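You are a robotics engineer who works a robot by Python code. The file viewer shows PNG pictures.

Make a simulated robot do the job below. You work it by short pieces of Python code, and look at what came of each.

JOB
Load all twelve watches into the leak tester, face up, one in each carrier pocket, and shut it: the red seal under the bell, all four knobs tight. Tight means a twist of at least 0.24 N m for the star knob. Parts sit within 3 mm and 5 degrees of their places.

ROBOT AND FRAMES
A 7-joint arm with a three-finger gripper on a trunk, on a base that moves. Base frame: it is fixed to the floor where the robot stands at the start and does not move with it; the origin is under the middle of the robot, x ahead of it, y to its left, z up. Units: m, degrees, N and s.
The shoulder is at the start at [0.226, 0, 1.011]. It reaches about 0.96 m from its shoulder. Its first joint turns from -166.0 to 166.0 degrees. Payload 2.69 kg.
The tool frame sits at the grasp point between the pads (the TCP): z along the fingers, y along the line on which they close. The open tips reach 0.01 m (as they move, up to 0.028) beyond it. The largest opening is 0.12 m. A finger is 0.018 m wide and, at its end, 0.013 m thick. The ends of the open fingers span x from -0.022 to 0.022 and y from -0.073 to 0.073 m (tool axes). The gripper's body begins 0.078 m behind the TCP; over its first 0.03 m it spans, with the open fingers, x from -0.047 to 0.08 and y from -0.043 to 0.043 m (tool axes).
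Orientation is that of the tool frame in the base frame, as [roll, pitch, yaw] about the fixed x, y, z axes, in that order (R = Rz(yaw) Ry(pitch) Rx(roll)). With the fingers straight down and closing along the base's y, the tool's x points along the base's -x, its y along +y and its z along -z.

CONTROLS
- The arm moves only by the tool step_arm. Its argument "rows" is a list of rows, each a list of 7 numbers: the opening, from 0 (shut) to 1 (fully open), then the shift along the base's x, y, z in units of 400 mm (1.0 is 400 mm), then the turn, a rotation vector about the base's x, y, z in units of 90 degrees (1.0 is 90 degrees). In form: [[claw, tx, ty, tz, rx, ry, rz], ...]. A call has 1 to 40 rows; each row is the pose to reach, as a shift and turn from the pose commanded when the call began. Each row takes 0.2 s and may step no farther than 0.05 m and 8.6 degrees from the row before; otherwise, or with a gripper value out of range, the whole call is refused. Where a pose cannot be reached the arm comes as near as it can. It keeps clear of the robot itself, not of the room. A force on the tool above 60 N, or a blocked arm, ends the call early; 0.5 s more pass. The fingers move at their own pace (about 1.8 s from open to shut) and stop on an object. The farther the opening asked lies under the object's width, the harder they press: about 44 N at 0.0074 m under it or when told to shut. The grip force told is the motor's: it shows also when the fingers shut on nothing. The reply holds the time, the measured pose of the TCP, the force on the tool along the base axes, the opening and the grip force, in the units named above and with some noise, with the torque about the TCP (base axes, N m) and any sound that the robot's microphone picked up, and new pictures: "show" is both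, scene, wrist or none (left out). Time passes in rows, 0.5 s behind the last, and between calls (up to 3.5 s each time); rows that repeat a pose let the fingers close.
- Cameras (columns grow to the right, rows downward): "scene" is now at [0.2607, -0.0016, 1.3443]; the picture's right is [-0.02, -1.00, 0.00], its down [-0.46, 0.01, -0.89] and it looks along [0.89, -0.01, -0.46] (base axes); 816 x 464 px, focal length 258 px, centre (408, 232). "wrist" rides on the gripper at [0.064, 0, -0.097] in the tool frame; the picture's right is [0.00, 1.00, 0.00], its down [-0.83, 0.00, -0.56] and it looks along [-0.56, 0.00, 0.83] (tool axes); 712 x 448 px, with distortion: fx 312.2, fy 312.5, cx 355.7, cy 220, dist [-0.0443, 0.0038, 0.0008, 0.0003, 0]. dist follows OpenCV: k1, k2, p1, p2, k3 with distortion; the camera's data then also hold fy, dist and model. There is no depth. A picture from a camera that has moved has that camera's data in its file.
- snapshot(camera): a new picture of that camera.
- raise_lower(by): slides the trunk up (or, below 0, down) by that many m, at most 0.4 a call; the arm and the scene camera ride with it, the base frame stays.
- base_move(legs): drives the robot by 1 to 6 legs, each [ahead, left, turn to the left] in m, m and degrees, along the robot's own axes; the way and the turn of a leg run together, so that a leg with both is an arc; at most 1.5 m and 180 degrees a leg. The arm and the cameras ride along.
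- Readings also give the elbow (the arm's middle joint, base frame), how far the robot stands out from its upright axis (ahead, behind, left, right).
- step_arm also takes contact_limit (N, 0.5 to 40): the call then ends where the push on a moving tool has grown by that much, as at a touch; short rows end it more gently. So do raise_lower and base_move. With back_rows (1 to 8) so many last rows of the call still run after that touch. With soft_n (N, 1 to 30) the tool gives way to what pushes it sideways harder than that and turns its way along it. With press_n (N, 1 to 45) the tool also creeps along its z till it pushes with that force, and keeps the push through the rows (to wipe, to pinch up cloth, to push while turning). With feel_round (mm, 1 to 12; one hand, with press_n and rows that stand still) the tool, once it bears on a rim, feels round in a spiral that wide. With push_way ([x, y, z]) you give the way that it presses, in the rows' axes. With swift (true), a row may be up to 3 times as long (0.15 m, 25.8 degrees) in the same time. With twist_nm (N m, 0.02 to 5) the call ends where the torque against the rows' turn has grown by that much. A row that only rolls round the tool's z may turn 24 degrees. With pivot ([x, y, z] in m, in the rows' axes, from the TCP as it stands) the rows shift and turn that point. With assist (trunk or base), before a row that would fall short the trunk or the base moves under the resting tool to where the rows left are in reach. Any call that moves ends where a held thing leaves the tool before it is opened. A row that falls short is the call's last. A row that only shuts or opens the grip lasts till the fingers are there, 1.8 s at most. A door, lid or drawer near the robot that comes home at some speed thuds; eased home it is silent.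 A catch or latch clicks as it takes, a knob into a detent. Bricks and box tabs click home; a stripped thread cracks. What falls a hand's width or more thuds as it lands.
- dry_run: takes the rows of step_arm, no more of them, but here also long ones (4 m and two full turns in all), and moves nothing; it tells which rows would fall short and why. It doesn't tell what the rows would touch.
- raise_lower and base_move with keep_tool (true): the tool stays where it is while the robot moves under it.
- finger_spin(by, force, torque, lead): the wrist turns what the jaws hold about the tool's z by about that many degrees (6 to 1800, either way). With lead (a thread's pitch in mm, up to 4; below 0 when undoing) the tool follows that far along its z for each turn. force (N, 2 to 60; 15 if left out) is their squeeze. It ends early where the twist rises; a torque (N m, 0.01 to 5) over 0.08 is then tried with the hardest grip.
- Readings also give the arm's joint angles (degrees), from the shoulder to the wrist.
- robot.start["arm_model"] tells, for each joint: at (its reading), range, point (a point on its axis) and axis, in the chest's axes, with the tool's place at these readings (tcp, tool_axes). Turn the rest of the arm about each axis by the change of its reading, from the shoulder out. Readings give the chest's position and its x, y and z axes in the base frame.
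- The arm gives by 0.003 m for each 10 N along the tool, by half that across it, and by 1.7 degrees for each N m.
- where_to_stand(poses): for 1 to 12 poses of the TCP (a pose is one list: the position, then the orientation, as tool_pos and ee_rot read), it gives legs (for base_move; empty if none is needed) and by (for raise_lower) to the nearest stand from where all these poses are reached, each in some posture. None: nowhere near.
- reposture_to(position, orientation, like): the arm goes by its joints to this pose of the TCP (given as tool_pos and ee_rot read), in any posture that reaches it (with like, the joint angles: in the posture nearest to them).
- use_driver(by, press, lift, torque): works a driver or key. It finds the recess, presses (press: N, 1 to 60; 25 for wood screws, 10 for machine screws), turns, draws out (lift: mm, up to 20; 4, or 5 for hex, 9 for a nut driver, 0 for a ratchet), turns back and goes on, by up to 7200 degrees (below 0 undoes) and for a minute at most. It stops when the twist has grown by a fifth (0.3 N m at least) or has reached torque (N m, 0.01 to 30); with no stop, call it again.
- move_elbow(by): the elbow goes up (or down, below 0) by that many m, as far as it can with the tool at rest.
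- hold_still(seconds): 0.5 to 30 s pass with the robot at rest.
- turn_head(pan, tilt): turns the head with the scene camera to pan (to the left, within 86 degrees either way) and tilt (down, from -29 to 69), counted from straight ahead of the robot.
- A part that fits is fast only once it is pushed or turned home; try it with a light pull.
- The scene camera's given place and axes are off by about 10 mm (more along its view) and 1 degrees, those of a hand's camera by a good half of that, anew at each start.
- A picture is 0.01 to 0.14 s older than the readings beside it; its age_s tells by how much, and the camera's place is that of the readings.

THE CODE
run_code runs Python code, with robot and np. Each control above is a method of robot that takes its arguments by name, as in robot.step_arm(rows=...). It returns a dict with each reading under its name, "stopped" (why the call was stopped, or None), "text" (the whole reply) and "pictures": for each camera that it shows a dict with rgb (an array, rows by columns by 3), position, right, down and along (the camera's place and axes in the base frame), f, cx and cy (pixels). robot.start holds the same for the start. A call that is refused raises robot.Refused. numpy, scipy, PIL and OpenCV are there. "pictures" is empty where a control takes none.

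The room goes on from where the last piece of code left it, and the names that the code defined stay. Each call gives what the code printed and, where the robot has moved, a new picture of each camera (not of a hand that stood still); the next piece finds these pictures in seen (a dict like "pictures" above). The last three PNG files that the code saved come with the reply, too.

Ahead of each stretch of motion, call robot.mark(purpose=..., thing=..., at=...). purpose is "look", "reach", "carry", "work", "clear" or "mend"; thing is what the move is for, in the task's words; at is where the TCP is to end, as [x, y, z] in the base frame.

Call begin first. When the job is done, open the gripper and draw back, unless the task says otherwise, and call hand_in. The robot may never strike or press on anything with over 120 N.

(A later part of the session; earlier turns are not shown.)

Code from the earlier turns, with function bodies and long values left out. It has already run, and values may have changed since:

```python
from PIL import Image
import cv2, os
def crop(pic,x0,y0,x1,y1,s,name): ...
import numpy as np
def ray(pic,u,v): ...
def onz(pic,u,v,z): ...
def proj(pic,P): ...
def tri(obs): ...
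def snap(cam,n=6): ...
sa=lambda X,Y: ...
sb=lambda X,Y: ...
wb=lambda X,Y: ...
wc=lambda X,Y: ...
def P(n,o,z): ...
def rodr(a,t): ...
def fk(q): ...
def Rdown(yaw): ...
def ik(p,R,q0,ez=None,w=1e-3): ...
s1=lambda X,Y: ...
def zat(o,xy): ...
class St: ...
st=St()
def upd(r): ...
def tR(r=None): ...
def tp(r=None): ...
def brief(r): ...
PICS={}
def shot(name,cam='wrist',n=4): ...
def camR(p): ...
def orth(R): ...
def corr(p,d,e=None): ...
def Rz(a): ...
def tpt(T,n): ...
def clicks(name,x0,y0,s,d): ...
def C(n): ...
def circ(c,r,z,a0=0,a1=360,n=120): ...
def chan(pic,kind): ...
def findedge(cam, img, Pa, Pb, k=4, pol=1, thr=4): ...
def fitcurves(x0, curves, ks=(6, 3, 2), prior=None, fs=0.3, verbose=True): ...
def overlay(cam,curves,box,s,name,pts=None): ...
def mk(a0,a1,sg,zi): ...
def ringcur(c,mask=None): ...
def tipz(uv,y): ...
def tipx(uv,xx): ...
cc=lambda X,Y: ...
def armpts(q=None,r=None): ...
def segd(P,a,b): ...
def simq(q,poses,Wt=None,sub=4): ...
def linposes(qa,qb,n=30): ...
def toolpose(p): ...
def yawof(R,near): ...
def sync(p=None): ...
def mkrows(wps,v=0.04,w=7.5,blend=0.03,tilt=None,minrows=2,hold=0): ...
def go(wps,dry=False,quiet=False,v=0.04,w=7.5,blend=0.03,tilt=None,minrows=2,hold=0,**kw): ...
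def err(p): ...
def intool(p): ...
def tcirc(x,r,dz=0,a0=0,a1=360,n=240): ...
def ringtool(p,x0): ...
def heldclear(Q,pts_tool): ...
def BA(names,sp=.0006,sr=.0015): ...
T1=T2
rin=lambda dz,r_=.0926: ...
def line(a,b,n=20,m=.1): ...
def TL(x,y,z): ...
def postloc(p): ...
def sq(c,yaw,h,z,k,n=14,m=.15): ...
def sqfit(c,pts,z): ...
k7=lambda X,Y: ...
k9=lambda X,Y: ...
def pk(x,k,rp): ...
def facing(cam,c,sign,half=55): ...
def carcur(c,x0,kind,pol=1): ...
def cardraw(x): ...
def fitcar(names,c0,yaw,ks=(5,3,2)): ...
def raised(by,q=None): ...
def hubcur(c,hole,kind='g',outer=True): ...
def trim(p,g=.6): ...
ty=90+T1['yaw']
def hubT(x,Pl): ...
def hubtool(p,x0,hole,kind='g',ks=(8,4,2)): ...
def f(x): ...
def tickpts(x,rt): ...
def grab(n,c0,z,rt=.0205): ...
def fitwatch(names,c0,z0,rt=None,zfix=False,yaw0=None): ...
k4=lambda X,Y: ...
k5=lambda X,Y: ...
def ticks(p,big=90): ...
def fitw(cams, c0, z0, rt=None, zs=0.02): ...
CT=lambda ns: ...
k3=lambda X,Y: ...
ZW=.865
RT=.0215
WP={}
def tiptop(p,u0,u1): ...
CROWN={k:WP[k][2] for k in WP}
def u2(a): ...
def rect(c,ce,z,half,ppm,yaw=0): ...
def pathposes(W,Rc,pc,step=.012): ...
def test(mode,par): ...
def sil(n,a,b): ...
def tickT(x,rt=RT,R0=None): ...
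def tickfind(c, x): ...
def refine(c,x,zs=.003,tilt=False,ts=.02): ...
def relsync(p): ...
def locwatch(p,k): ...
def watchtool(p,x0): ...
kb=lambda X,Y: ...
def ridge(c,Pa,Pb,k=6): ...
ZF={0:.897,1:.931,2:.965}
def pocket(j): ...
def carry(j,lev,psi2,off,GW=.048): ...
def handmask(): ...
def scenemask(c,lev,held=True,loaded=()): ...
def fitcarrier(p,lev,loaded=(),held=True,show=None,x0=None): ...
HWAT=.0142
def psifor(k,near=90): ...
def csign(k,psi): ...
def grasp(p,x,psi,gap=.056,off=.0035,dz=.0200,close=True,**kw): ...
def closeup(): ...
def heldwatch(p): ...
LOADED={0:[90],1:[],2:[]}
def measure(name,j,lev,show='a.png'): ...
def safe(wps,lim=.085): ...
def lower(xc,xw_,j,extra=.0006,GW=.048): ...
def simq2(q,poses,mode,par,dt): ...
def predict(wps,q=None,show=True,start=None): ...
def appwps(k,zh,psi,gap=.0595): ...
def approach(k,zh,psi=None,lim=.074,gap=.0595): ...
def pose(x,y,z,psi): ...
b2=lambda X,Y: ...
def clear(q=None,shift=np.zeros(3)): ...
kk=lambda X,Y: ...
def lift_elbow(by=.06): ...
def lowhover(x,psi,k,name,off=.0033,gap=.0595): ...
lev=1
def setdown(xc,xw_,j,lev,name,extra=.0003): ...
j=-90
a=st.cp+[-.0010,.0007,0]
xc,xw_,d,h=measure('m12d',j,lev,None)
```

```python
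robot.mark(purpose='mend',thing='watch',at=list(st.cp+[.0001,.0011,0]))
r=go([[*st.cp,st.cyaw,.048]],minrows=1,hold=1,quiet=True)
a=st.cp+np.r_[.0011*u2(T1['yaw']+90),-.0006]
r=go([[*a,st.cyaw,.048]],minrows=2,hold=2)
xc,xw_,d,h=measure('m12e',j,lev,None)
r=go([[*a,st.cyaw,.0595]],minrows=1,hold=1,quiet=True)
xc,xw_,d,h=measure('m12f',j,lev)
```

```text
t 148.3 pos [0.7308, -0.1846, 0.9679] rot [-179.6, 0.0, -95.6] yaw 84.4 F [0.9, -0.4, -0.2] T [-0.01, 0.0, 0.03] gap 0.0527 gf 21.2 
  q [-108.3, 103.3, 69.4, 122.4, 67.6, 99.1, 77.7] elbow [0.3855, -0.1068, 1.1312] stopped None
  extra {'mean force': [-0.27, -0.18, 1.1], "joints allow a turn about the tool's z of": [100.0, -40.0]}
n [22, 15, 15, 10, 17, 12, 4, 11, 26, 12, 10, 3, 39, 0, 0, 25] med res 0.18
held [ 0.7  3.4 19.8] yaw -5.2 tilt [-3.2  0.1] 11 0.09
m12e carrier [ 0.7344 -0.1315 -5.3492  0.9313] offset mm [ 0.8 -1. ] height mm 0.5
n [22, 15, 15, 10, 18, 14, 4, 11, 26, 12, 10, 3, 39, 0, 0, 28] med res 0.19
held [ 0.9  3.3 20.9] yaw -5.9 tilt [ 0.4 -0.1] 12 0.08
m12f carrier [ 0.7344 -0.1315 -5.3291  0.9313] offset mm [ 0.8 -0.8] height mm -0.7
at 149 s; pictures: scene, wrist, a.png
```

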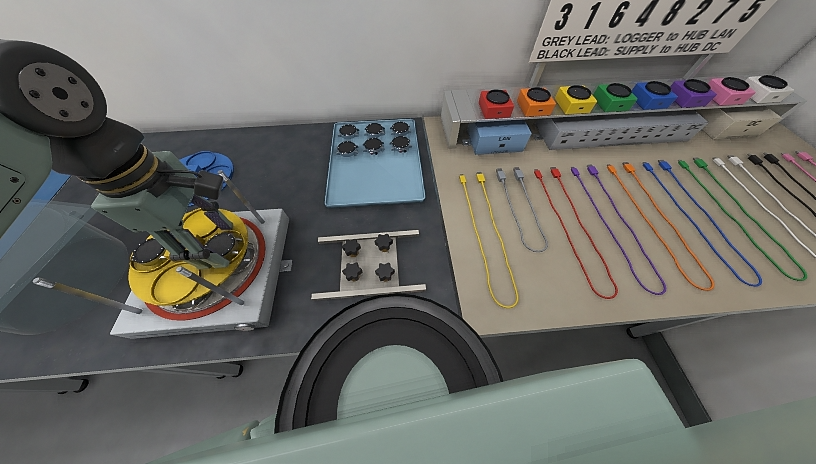

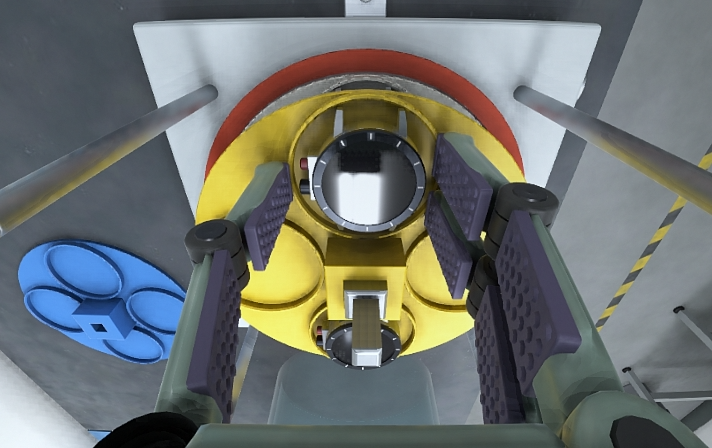

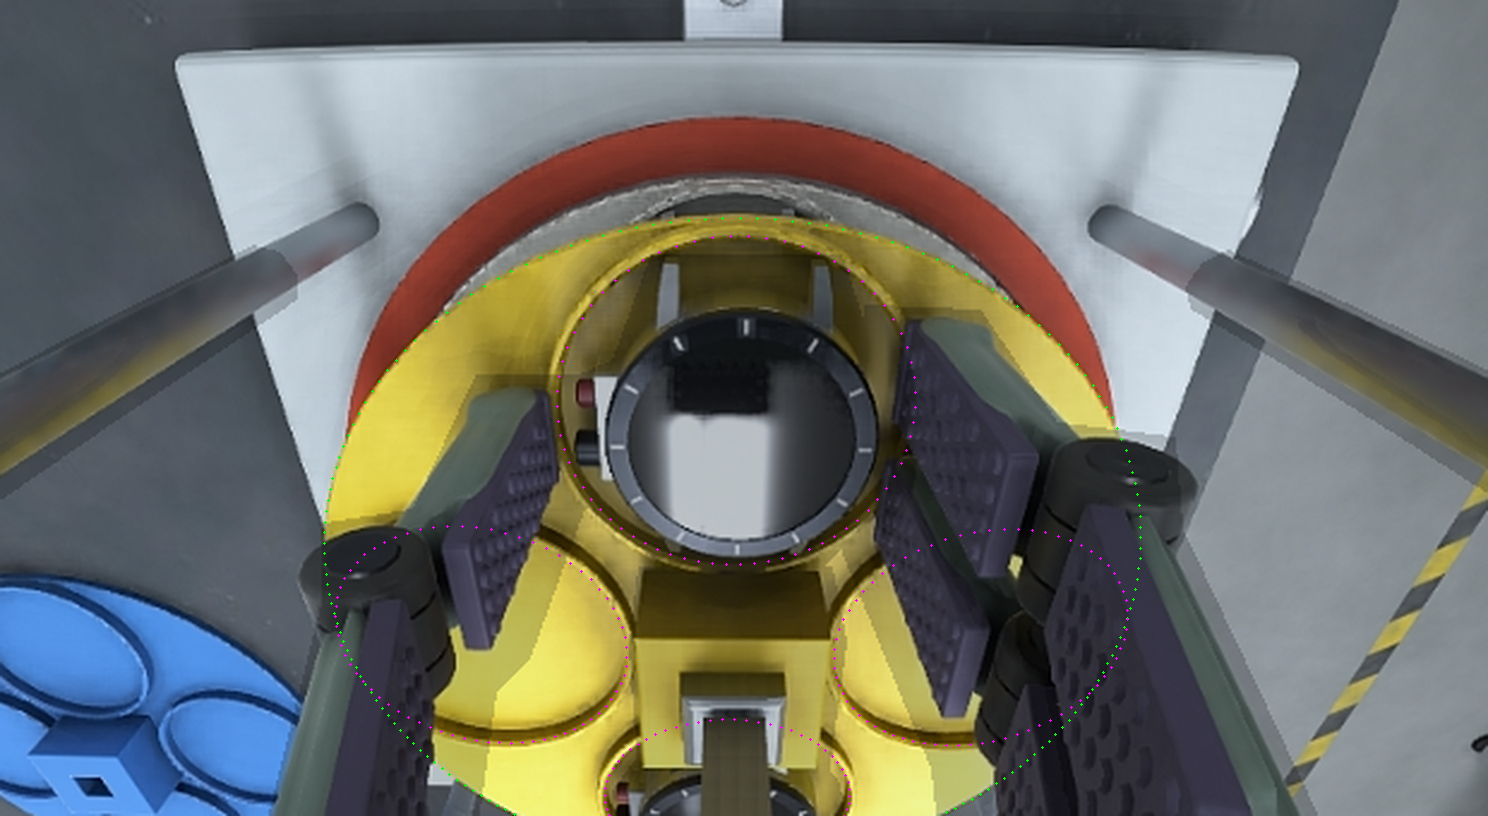

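```python
LOADED[1].append(-90)
def bias(j):
    tx=Rdown(st.cyaw)[:2,0];outward=np.dot(tx,u2(T1['yaw']+j))>0
    return (-.0005*tx,.0007) if outward else (np.zeros(2),0.)
def setdown(xc,xw_,j,lev,name):
    b,hb=bias(j);d=pk(xc,round(j/90),.056)-xw_[:2]+b;h=xw_[3]-HWAT-xc[3]+hb
    assert np.linalg.norm(d)<.005 and .003<h<.015
    if np.linalg.norm(d)>.0009 or h>.0075:
        a=st.cp+[d[0]*.9,d[1]*.9,-(h-.0045)]
        r=go([[*a,st.cyaw,.048]],v=.004,minrows=2,quiet=True)
        xc,xw_,d,h=measure('e1'+name,j,lev,None);d=d+b;h+=hb
        assert np.linalg.norm(d)<.0025 and h>.0025
    a=st.cp+[d[0]*.9,d[1]*.9,0]
    r=go([[a[0],a[1],a[2]-.0007,st.cyaw,.048],[a[0],a[1],a[2]-h-.0001,st.cyaw,.048]],v=.002,blend=.0004,hold=2)
    xc,xw_,d,h=measure('e'+name,j,lev,None);d=d+b;h+=hb
    assert h<.0013 and np.linalg.norm(d)<.0012 and np.abs(xw_[4:]).max()<np.radians(1.5) and r['mean force'][2]<2.5,'not seated'
    release(j,lev,name)
def release(j,lev,name):
    robot.mark(purpose='clear',thing='watch',at=[st.cp[0],st.cp[1],1.07])
    r=go([[*st.cp,st.cyaw,.0595]],minrows=1,quiet=True)
    xc,xw_,d,h=measure('f'+name,j,lev)
    assert h<.0013 and np.linalg.norm(d)<.002 and np.abs(xw_[4:]).max()<np.radians(1.6),'not flat'
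    LOADED[lev].append(j);print('seated',LOADED)
def carry(j,lev,psi2,off,GW=.048):
    a=st.cp.copy();pc_=pocket(j);tg=pc_-(Rdown(psi2)@off)[:2];zh=ZF[lev]+HWAT+off[2]+.0075
    ent=np.array([.80,-.275]);y0=st.cyaw
    wps=[[a[0],a[1],a[2]+.04,y0,GW],[*(a[:2]*.45+ent*.55),1.045,y0+(psi2-y0)*.45,GW],[*ent,1.078,y0+(psi2-y0)*.7,GW],[*tg,1.078,psi2,GW],[*tg,zh,psi2,GW]]
    robot.mark(purpose='carry',thing='watch',at=[*tg,zh-.0075])
    safe(wps,.078)
    return go(wps,blend=.025)
k=(2,0);r=approach(k,.945)
p=shot('a20');x=locwatch(p,k)
predict([[*st.cp[:2],.886,st.cyaw]])
```

```text
predicted clearance 0.091 end q [-47. 105.  86.  81.  75.  96.  62.]
t 152.7 pos [1.0362, -0.3965, 0.9448] rot [-179.9, 0.0, -97.1] yaw 82.9 F [-1.5, -0.6, -0.5] T [-0.03, -0.02, 0.02] gap 0.0599 gf 0.2 
  q [-46.8, 106.5, 87.1, 81.3, 74.1, 95.2, 62.0] elbow [0.7248, -0.2179, 1.137] stopped None
  extra {"joints allow a turn about the tool's z of": [110.0, -240.0]}
clear [0.097 0.122]
watch (2, 0) [ 1.0289 -0.3945 -6.9965  0.8674] 11 0.07
[ 1.035 -0.394  0.886 82.902] [-48. 102.  90.  85.  78.  91.  61.] clear [0.073 0.088]
at 153 s; pictures: scene, wrist
```

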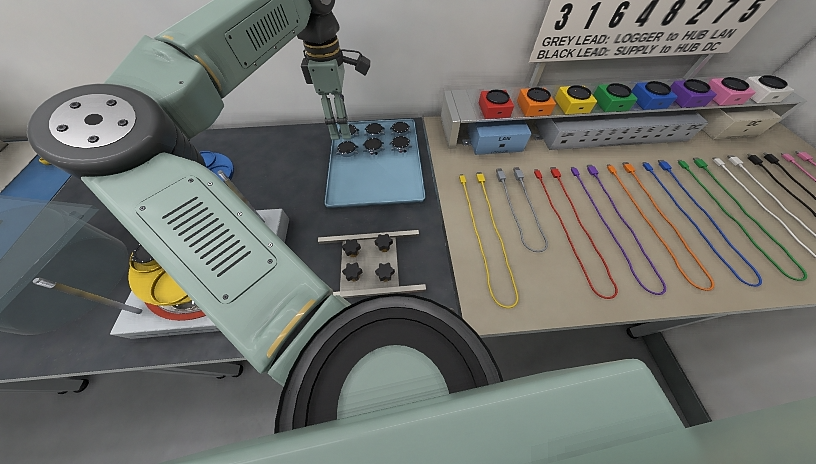

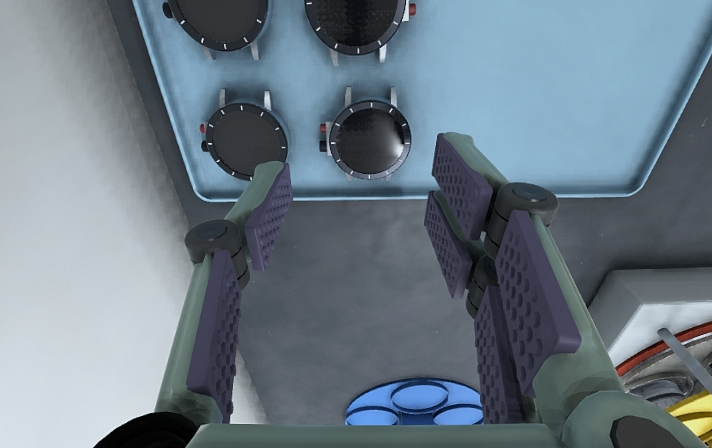

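```python
relsync(p);psi=x[2]+90
p,x=lowhover(x,psi,k,'b20',off=.0028)
off=grasp(p,x,x[2]+90,gap=.0595,off=.0028,dz=.0197);print(clear())
j=0
r=carry(j,lev,ty+90,st.off)
xc,xw_,d,h=measure('d20',j,lev)
```

```text
q [-47.9, 103.3, 89.7, 84.2, 76.8, 91.6, 61.1] clear [0.08  0.099]
watch (2, 0) [ 1.03   -0.394  -6.9567  0.8666] 10 0.06
t 155.1 pos [1.0314, -0.3946, 0.8877] rot [-179.9, 0.0, -96.8] yaw 83.2 F [0.4, -0.1, 0.2] T [0.01, 0.03, 0.0] gap 0.0599 gf 0.1 
  q [-48.3, 102.5, 90.4, 85.6, 77.6, 90.5, 59.9] elbow [0.7246, -0.2048, 1.1128] stopped None
  extra {"joints allow a turn about the tool's z of": [110.0, -240.0]}
in tool [-0.3  1.6 20.5] 10 0.05
gap 0.0524 grip 21.6
held [-2.9  2.6 23.3] yaw off -3.4 5 0.12
[0.076 0.092]
predicted clearance 0.08 end q [-100.  109.   77.  107.   68.   97.   -4.]
t 160.5 pos [0.7927, -0.1323, 0.9752] rot [-179.6, 0.0, -5.4] yaw 174.6 F [0.4, 0.7, -1.0] T [0.04, 0.0, 0.02] gap 0.0528 gf 20.5 
  q [-98.8, 104.5, 74.1, 106.6, 71.6, 100.7, -5.7] elbow [0.4409, -0.0961, 1.1323] stopped None
  extra {"joints allow a turn about the tool's z of": [180.0, -60.0]}
n [40, 0, 0, 24, 20, 10, 2, 8, 19, 39, 29, 12, 26, 11, 4, 3] med res 0.19
held [-0.1  3.6 20.4] yaw 84.7 tilt [0.5 0. ] 11 0.06
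d20 carrier [ 0.7332 -0.1302 -5.4222  0.9325] offset mm [-2.2  1. ] height mm 9.5
at 160 s; pictures: scene, wrist, a.png
```

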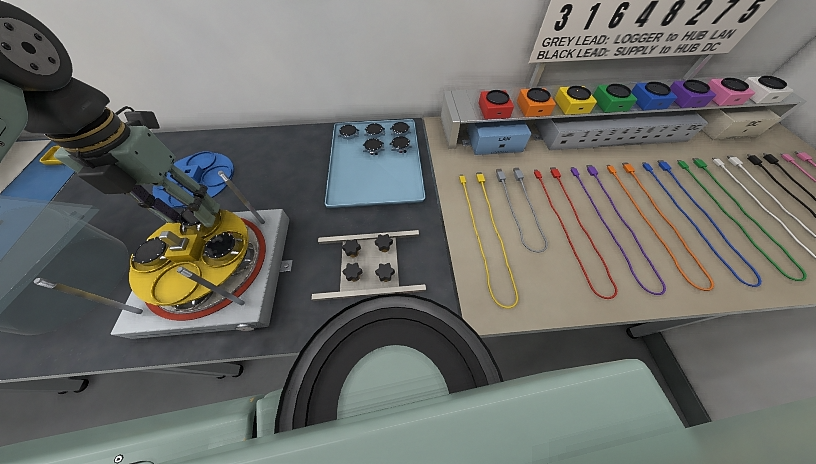

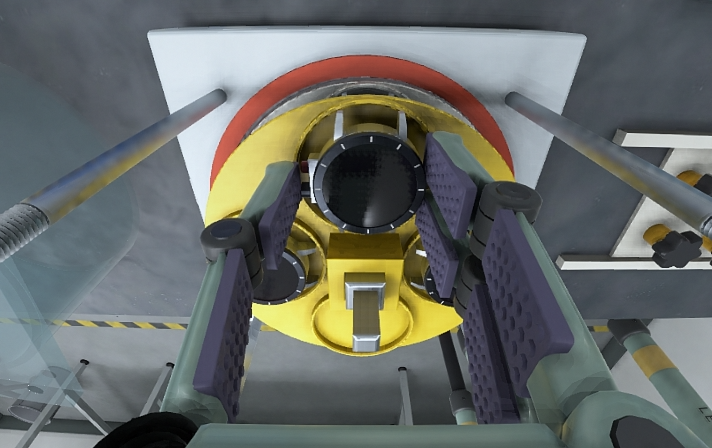

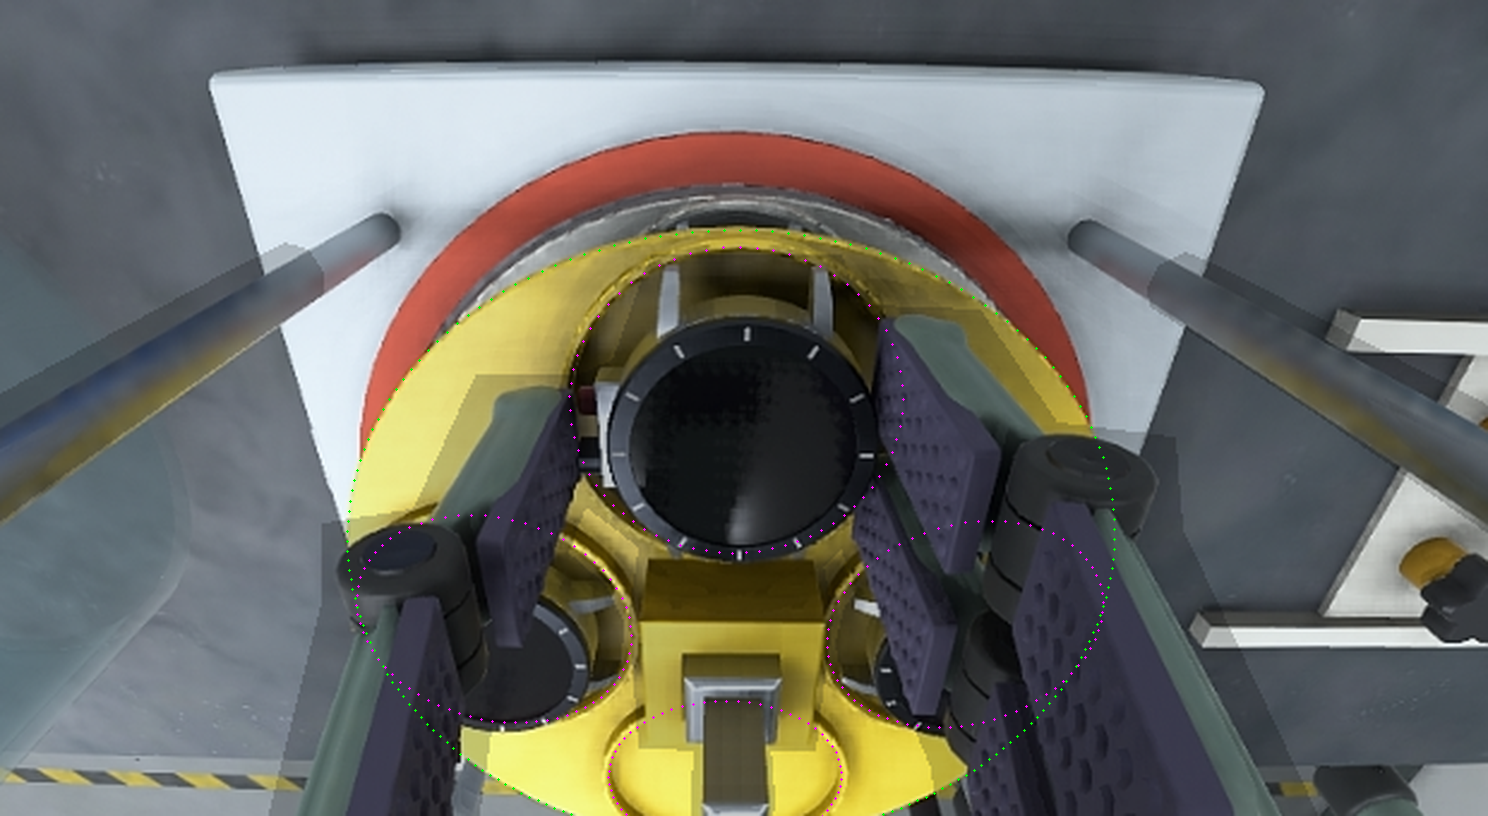

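```python
def closeup():
    r=go([[*st.cp,st.cyaw,.048]],minrows=1,hold=1,quiet=True);print('gap',r['finger_gap'],'grip',r['grasp_force'])
    assert .051<r['finger_gap']<.055 and r['grasp_force']>8
    q=shot('h');t,R=toolpose(q);o=st.pre.copy();o[1]=.0035*np.sign(np.dot(R[:2,1],-u2(x[2])));P0=t+R@o
    x2,n,res=refine(C(q),np.array([P0[0],P0[1],x[2],P0[2]]),tilt=True);o=R.T@(np.r_[x2[:2],x2[3]]-t);print('held',(o*1000).round(1),'yaw off %.1f'%((x2[2]+90-yawof(R,0)+90)%180-90),n,res)
    assert n>=8;st.off=o;st.dyaw=(x2[2]+90-yawof(R,0)+90)%180-90;return o
def grasp(p,x,psi,gap=.056,off=.0035,dz=.0200,close=True,**kw):
    relsync(p);g=x[:2]+off*u2(x[2]);zg=x[3]+dz;z0=st.cp[2]
    wps=[[*g,zg+.0085,psi,gap],[*g,zg,psi,gap]] if z0-zg<.02 else [[*g,zg+.016,psi,gap],[*g,zg,psi,gap]]
    r=go(wps,v=.006 if z0-zg<.02 else .018,blend=.003,hold=1,**kw)
    q=shot('g');t,R=toolpose(q);x2=locwatch(q,k);o=R.T@(np.r_[x2[:2],x2[3]]-t);print('in tool',(o*1000).round(1));st.pre=o
    assert r['force'][2]<2.5 and abs(o[2]-dz)<.0013 and abs(o[0])<.002,'check the grasp'
    if close: return closeup()
st.off=np.array([-.0001,.0036,.0204]);st.dyaw=0
setdown(xc,xw_,j,lev,'20')
```

```text
n [40, 0, 0, 29, 21, 10, 2, 8, 18, 30, 29, 12, 28, 11, 3, 3] med res 0.17
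held [-0.1  3.6 20.4] yaw 84.7 tilt [0.5 0. ] 11 0.06
e120 carrier [ 0.7335 -0.1304 -5.4673  0.9324] offset mm [1.4 0.2] height mm 5.5
t 162.9 pos [0.79, -0.1317, 0.9668] rot [-179.7, 0.1, -5.4] yaw 174.6 F [-0.3, -0.6, -0.2] T [-0.04, 0.0, -0.02] gap 0.0528 gf 20.9 
  q [-99.4, 103.8, 74.8, 107.6, 72.4, 100.0, -5.7] elbow [0.4379, -0.0972, 1.1283] stopped None
  extra {'mean force': [0.51, -0.32, 0.31], "joints allow a turn about the tool's z of": [180.0, -70.0]}
n [39, 2, 0, 27, 22, 8, 2, 9, 17, 30, 29, 11, 25, 12, 3, 2] med res 0.21
held [-0.1  3.6 20.4] yaw 84.7 tilt [ 0.3 -0. ] 11 0.05
e20 carrier [ 0.7333 -0.1293 -5.5134  0.9318] offset mm [0.6 0. ] height mm -0.5
n [39, 0, 0, 27, 22, 8, 2, 10, 18, 29, 29, 11, 25, 11, 4, 2] med res 0.21
held [-0.1  3.6 20.4] yaw 84.7 tilt [ 0.  -0.1] 12 0.02
f20 carrier [ 0.7333 -0.1293 -5.484   0.9316] offset mm [0.7 0. ] height mm -0.4
seated {0: [90, -90, 180, 0], 1: [90, -90, 0], 2: []}
at 164 s; pictures: scene, wrist, a.png
```

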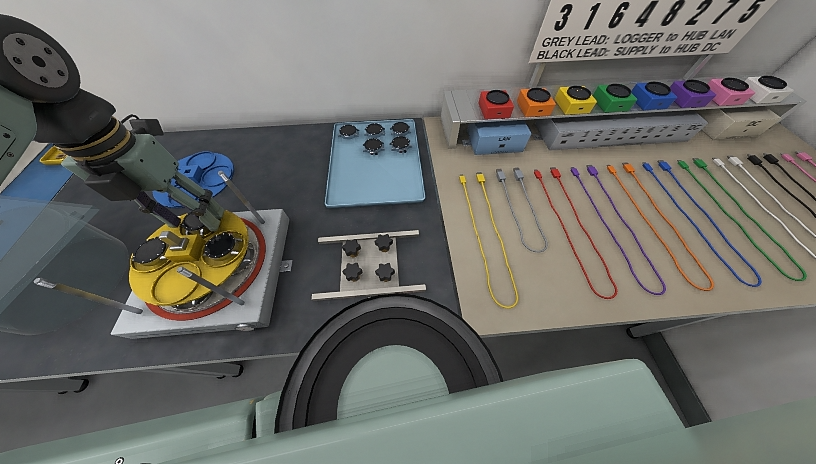

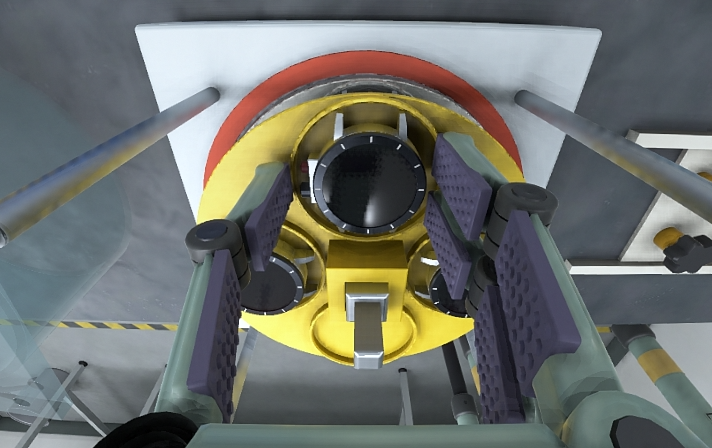

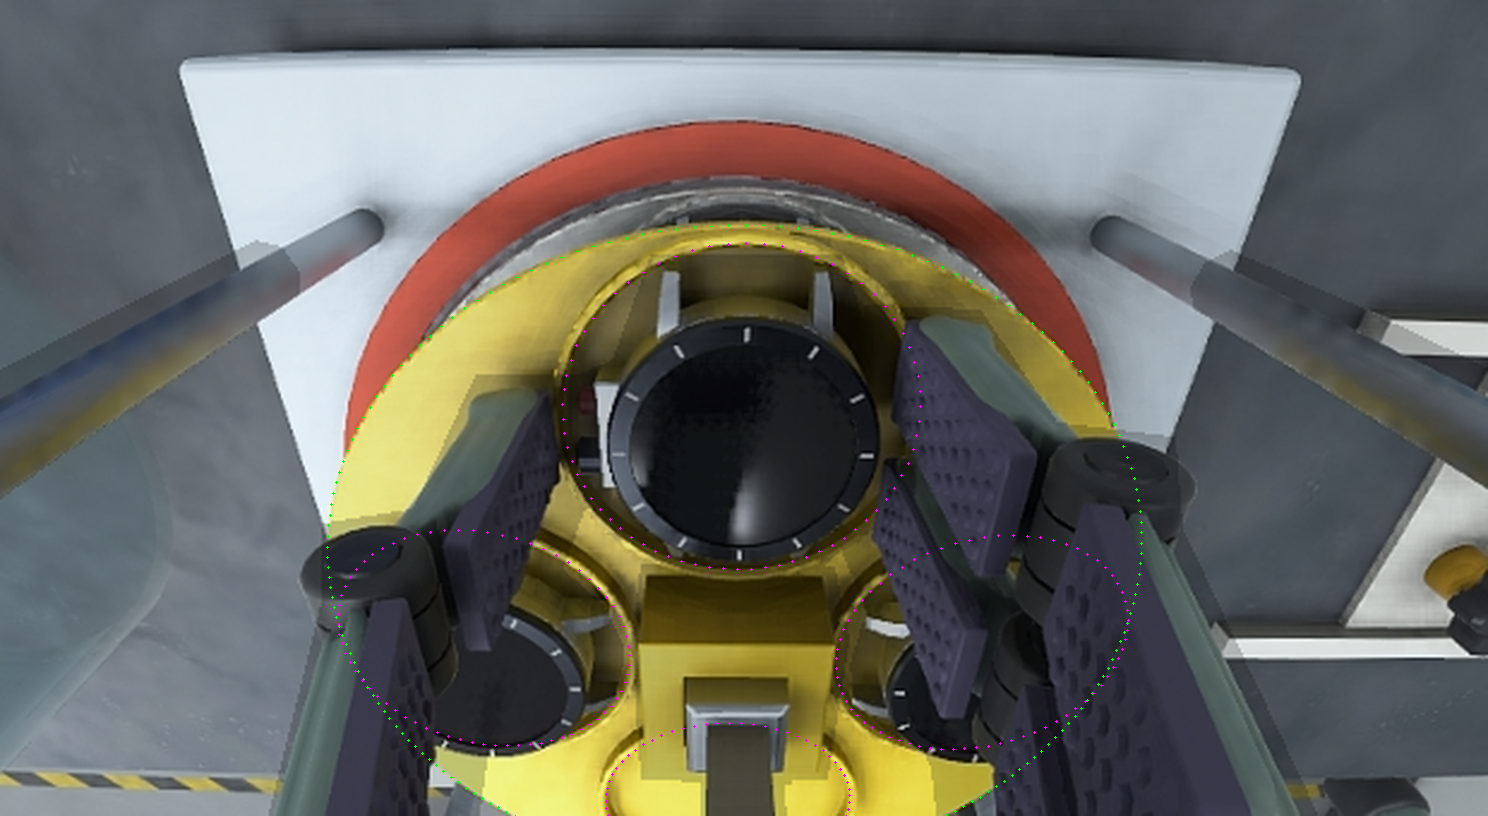

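```python
k=(3,0);r=approach(k,.9)
p=shot('a30');x=locwatch(p,k)
def showroom(p,x,name='a.png',z=.859):
    im=rect(C(p),x,z,.06,8000,x[2])
    for r_ in(.030,.043,.046): cv2.line(im,(480+int(r_*8000),480-72),(480+int(r_*8000),480+72),(0,255,0),1)
    for r_ in(-.0235,-.0365,-.0395): cv2.line(im,(480+int(r_*8000),480-176),(480+int(r_*8000),480+176),(0,255,0),1)
    Image.fromarray(im).save(name)
showroom(p,x);showroom(PICS['a20'],locwatch(PICS['a20'],k),'b.png')
```

```text
predicted clearance 0.087 end q [-35. 101.  90.  63.  81.  95.  73.]
t 168.2 pos [1.1031, -0.4017, 0.9003] rot [-180.0, -0.1, -100.3] yaw 79.7 F [0.6, -0.1, 0.1] T [-0.04, 0.01, 0.01] gap 0.0595 gf 0.0 
  q [-35.7, 98.9, 87.3, 63.3, 83.1, 96.2, 72.5] elbow [0.7733, -0.2648, 1.0929] stopped None
  extra {"joints allow a turn about the tool's z of": [100.0, -250.0]}
clear [0.086 0.078]
watch (3, 0) [ 1.1051 -0.4005  4.1064  0.8623] 5 1.15
Traceback (most recent call last):
  File "code104", line 3, in <module>
    p=shot('a30');x=locwatch(p,k)
                    ~~~~~~~~^^^^^
  File "code59", line 7, in locwatch
    x,n,res=refine(c,x);print('watch',k,x,n,res);assert n>=7 and res<.25 and np.linalg.norm(x[:2]-WP[k][:2])<.006
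                                                        ^^^^^^^^^^^^^^^^^^^^^^^^^^^^^^^^^^^^^^^^^^^^^^^^^^^^^^^^^
AssertionError
at 168 s; pictures: scene, wrist
```

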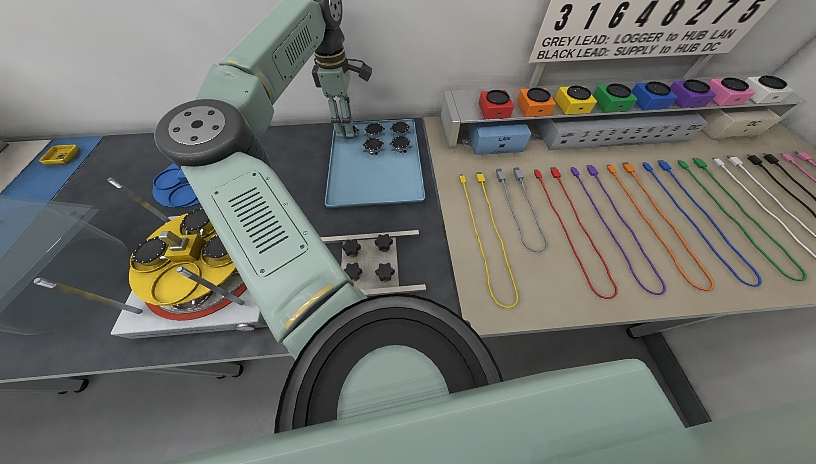

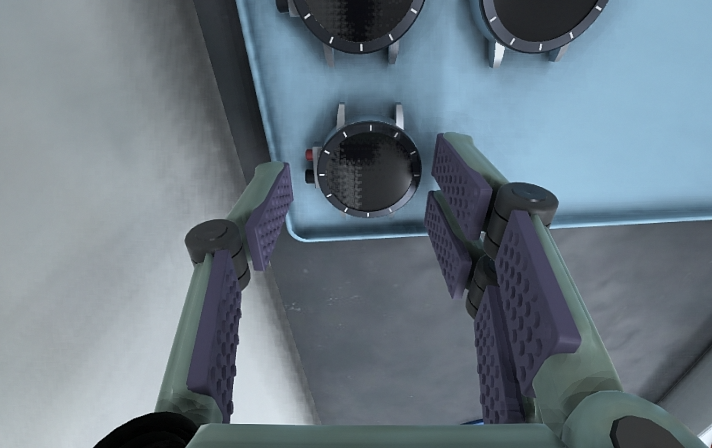

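```python
def locwatch(p,k,quiet=False):
    c=C(p);p['ticks']=ticks(p);best=None
    for dx,dy in [(0,0),(.0025,0),(-.0025,0),(0,.0025),(0,-.0025),(.005,0),(-.005,0)]:
        f_=fitw([(c,p['ticks'])],WP[k][:2]+[dx,dy],ZW+.001,rt=RT,zs=.003)
        if f_ is None: continue
        x=np.array([f_[0][0],f_[0][1],CROWN[k]+(f_[0][2]-CROWN[k]+15)%30-15,f_[0][3]])
        try: x,n,res=refine(c,x)
        except Exception: continue
        if best is None or (n-20*res)>(best[1]-20*best[2]): best=(x,n,res)
        if n>=10 and res<.12: break
    x,n,res=best;print('watch',k,x,n,res);assert n>=7 and res<.25 and np.linalg.norm(x[:2]-WP[k][:2])<.007 and abs(x[2]-CROWN[k])<6
    return x
def showroom(p,x,name='a.png',z=.859):
    im=rect(C(p),x,z,.06,8000,x[2])
    for r_ in(.030,.043,.046): cv2.line(im,(480+int(r_*8000),480-72),(480+int(r_*8000),480+72),(0,255,0),1)
    for r_ in(-.0235,-.0365,-.0395): cv2.line(im,(480+int(r_*8000),480-176),(480+int(r_*8000),480+176),(0,255,0),1)
    Image.fromarray(im).save(name)
lift_elbow(.04)
p=shot('a30b');x=locwatch(p,k);showroom(p,x);showroom(PICS['a20'],locwatch(PICS['a20'],k),'b.png')
```

```text
elbow [0.7666, -0.273, 1.1326] q [-35.3, 106.7, 100.2, 63.4, 70.4, 88.5, 74.2] clear [0.128 0.12 ]
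watch (3, 0) [  1.0994  -0.3998 -10.084    0.8665] 11 0.07
watch (3, 0) [  1.1005  -0.4017 -10.1792   0.8668] 9 0.06
at 169 s; pictures: scene, wrist, a.png, b.png
```

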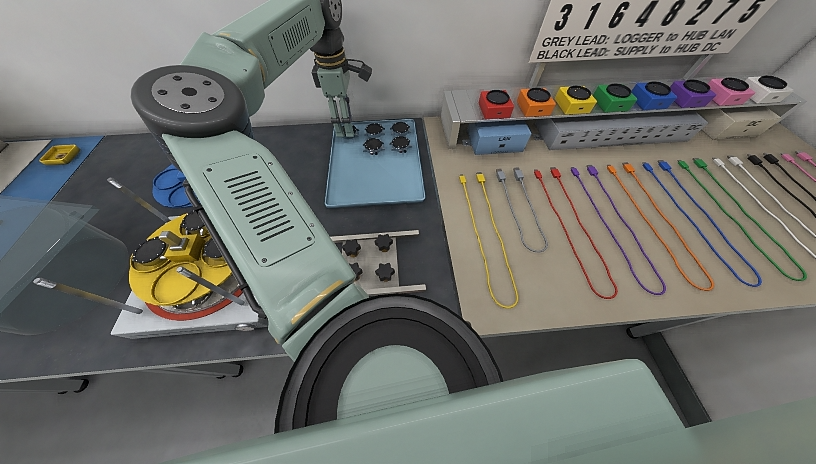

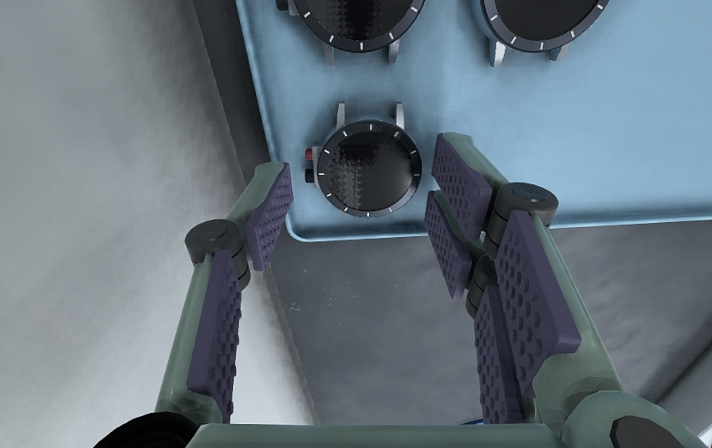

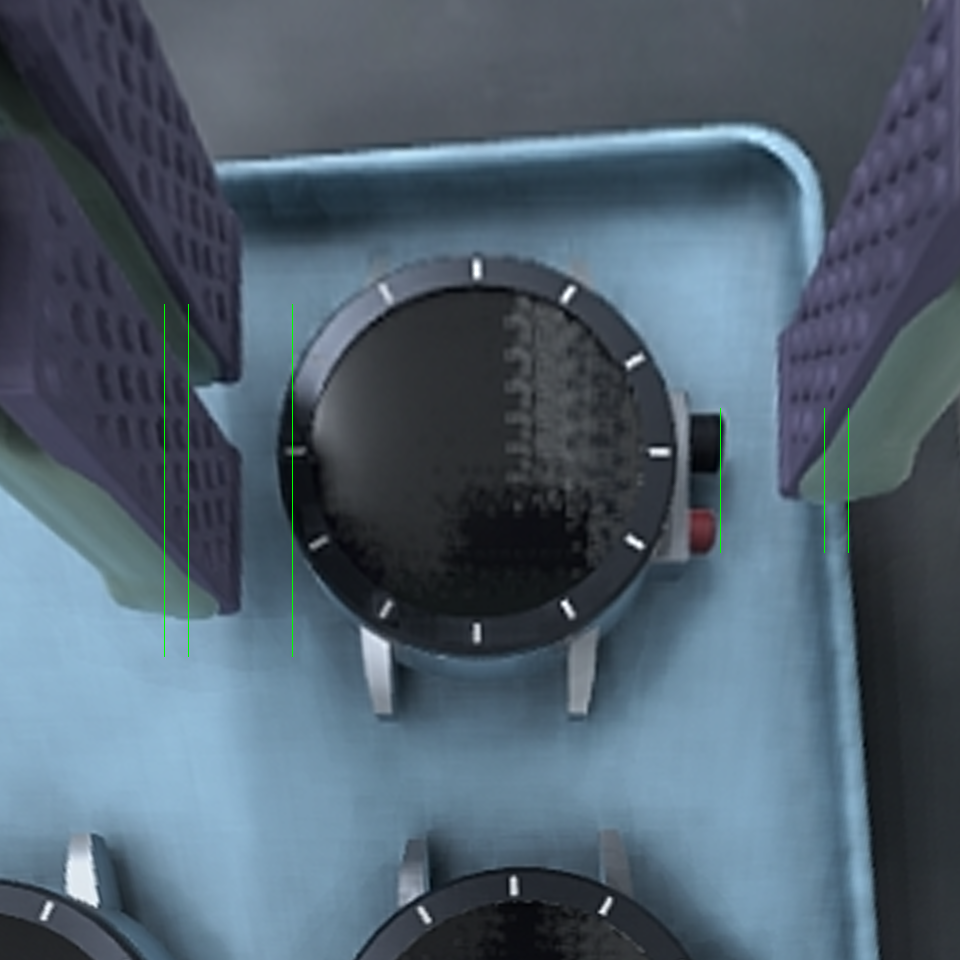

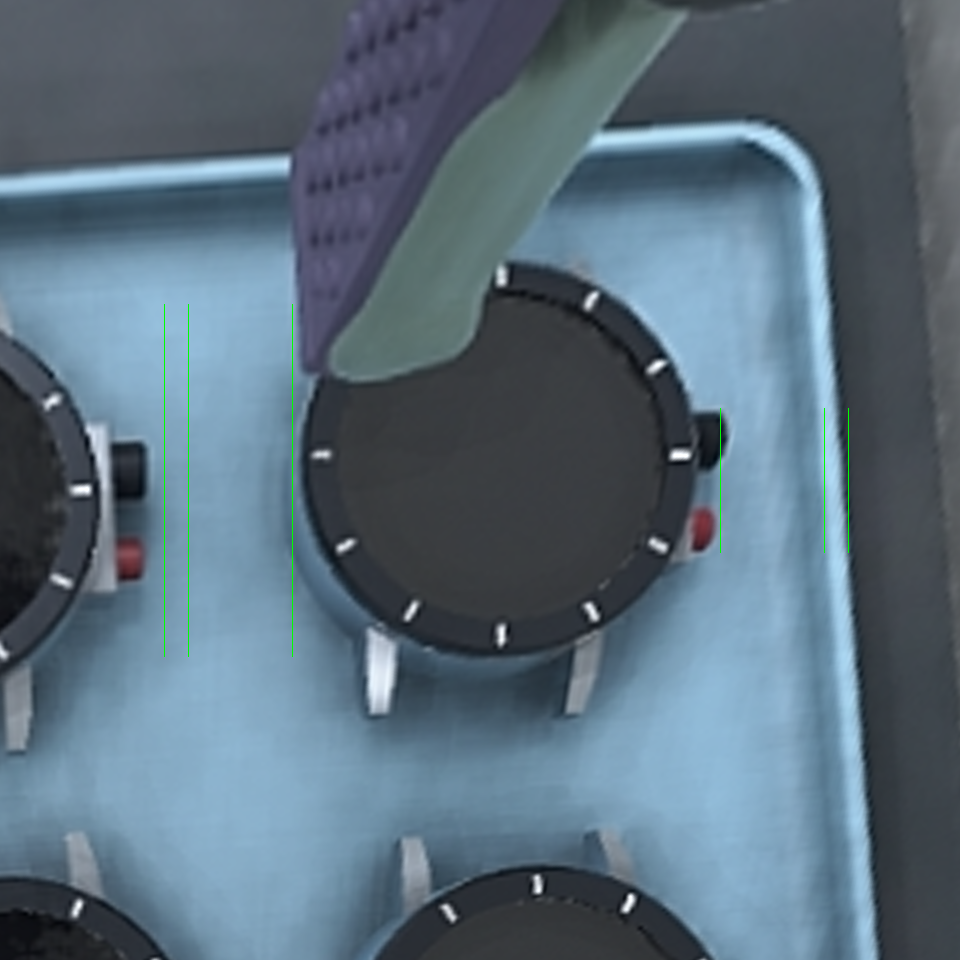

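```python
def hookgrasp(p,x,psi,off=.0018,draw=.0042,gap=.0595):
    relsync(p);uu=u2(x[2]);g=x[:2]+off*uu
    r=go([[*g,x[3]+.029,psi,gap],[*g,x[3]+.0218,psi,gap]],v=.005,blend=.002,hold=1)
    q=shot('g1');t,R=toolpose(q);x2=locwatch(q,k);o=R.T@(np.r_[x2[:2],x2[3]]-t);print('in tool',(o*1000).round(1))
    assert r['force'][2]<4 and o[2]<.0228,'check'
    dz=o[2]-.0198;a=st.cp.copy();dr=draw+(o[1]-off)
    r=go([[*(a[:2]-dr*uu),a[2],psi,gap],[*(a[:2]-(dr+.0003)*uu),a[2]-dz,psi,gap]],v=.002,blend=.0003,hold=1)
    q=shot('g');t,R=toolpose(q);x2=locwatch(q,k);o=R.T@(np.r_[x2[:2],x2[3]]-t);print('in tool',(o*1000).round(1));st.pre=o
    assert r['force'][2]<2.5 and abs(o[2]-.0198)<.0013,'check the grasp'
    return x2
x=hookgrasp(p,x,x[2]+90+1.5)
```

```text
t 170.1 pos [1.1016, -0.4018, 0.8894] rot [-179.9, -0.2, -98.7] yaw 81.3 F [1.0, 0.5, 0.3] T [0.0, 0.03, 0.02] gap 0.0595 gf 0.0 
  q [-35.9, 106.1, 100.7, 64.9, 70.8, 87.3, 71.9] elbow [0.7632, -0.2684, 1.1281] stopped None
  extra {"joints allow a turn about the tool's z of": [100.0, -250.0]}
watch (3, 0) [  1.0988  -0.4013 -10.0824   0.8666] 9 0.08
in tool [-0.1  1.5 22.3]
t 171.4 pos [1.0989, -0.4005, 0.8873] rot [-179.8, -0.2, -98.7] yaw 81.3 F [1.2, -0.7, 2.2] T [-0.03, -0.07, -0.04] gap 0.0597 gf 0.6 
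  q [-36.6, 106.2, 100.5, 66.2, 70.8, 86.9, 71.4] elbow [0.7632, -0.2647, 1.1284] stopped None
  extra {"joints allow a turn about the tool's z of": [100.0, -250.0]}
watch (3, 0) [ 1.0989 -0.4007  4.5745  0.8689] 5 0.1
Traceback (most recent call last):
  File "code106", line 12, in <module>
    x=hookgrasp(p,x,x[2]+90+1.5)
  File "code106", line 9, in hookgrasp
    q=shot('g');t,R=toolpose(q);x2=locwatch(q,k);o=R.T@(np.r_[x2[:2],x2[3]]-t);print('in tool',(o*1000).round(1));st.pre=o
                                   ~~~~~~~~^^^^^
  File "code105", line 12, in locwatch
    x,n,res=best;print('watch',k,x,n,res);assert n>=7 and res<.25 and np.linalg.norm(x[:2]-WP[k][:2])<.007 and abs(x[2]-CROWN[k])<6
                                                 ^^^^^^^^^^^^^^^^^^^^^^^^^^^^^^^^^^^^^^^^^^^^^^^^^^^^^^^^^^^^^^^^^^^^^^^^^^^^^^^^^^
AssertionError
at 171 s; pictures: scene, wrist
```

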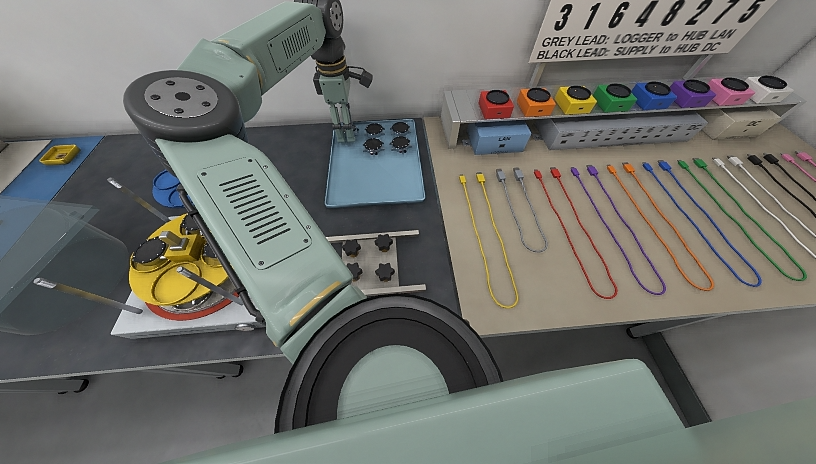

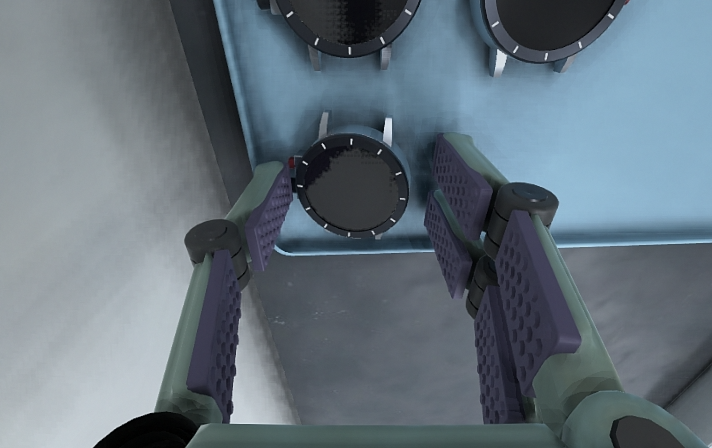

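```python
import inspect
print(st.cp,st.cyaw,st.g)
p=shot('m0','wrist')
from PIL import Image
Image.fromarray(p['rgb']).resize((1424,896),Image.LANCZOS).save('m0.png')
```

```text
[ 1.097  -0.3994  0.8858] 81.41601470347807 0.0595
at 171 s; pictures: m0.png
```

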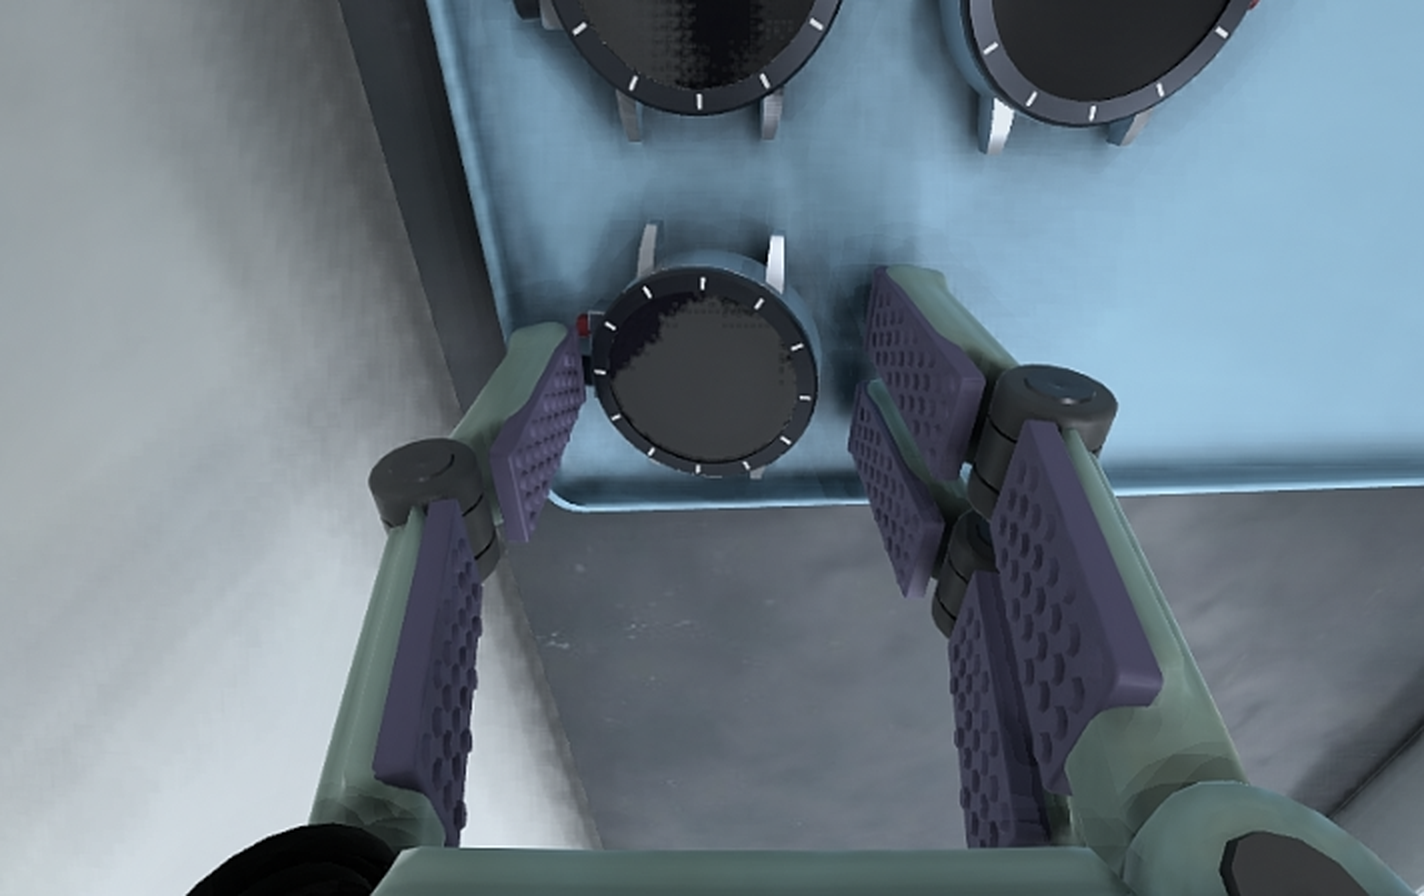

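```python
print(x,k)
p=PICS['m0']
for tl in [(0,0),(0.1,0),(-0.1,0),(0,0.1),(0,-0.1),(0,.2),(0,-.2)]:
    pass
ims=[Image.fromarray(PICS[n]['rgb'][100:280,230:470]).resize((960,720),Image.LANCZOS) for n in ['g1','m0']]
W=Image.new('RGB',(1920,720));W.paste(ims[0],(0,0));W.paste(ims[1],(960,0));W.save('a.png')
```

```text
[  1.0994  -0.3998 -10.084    0.8665] (3, 0)
at 171 s; pictures: a.png
```

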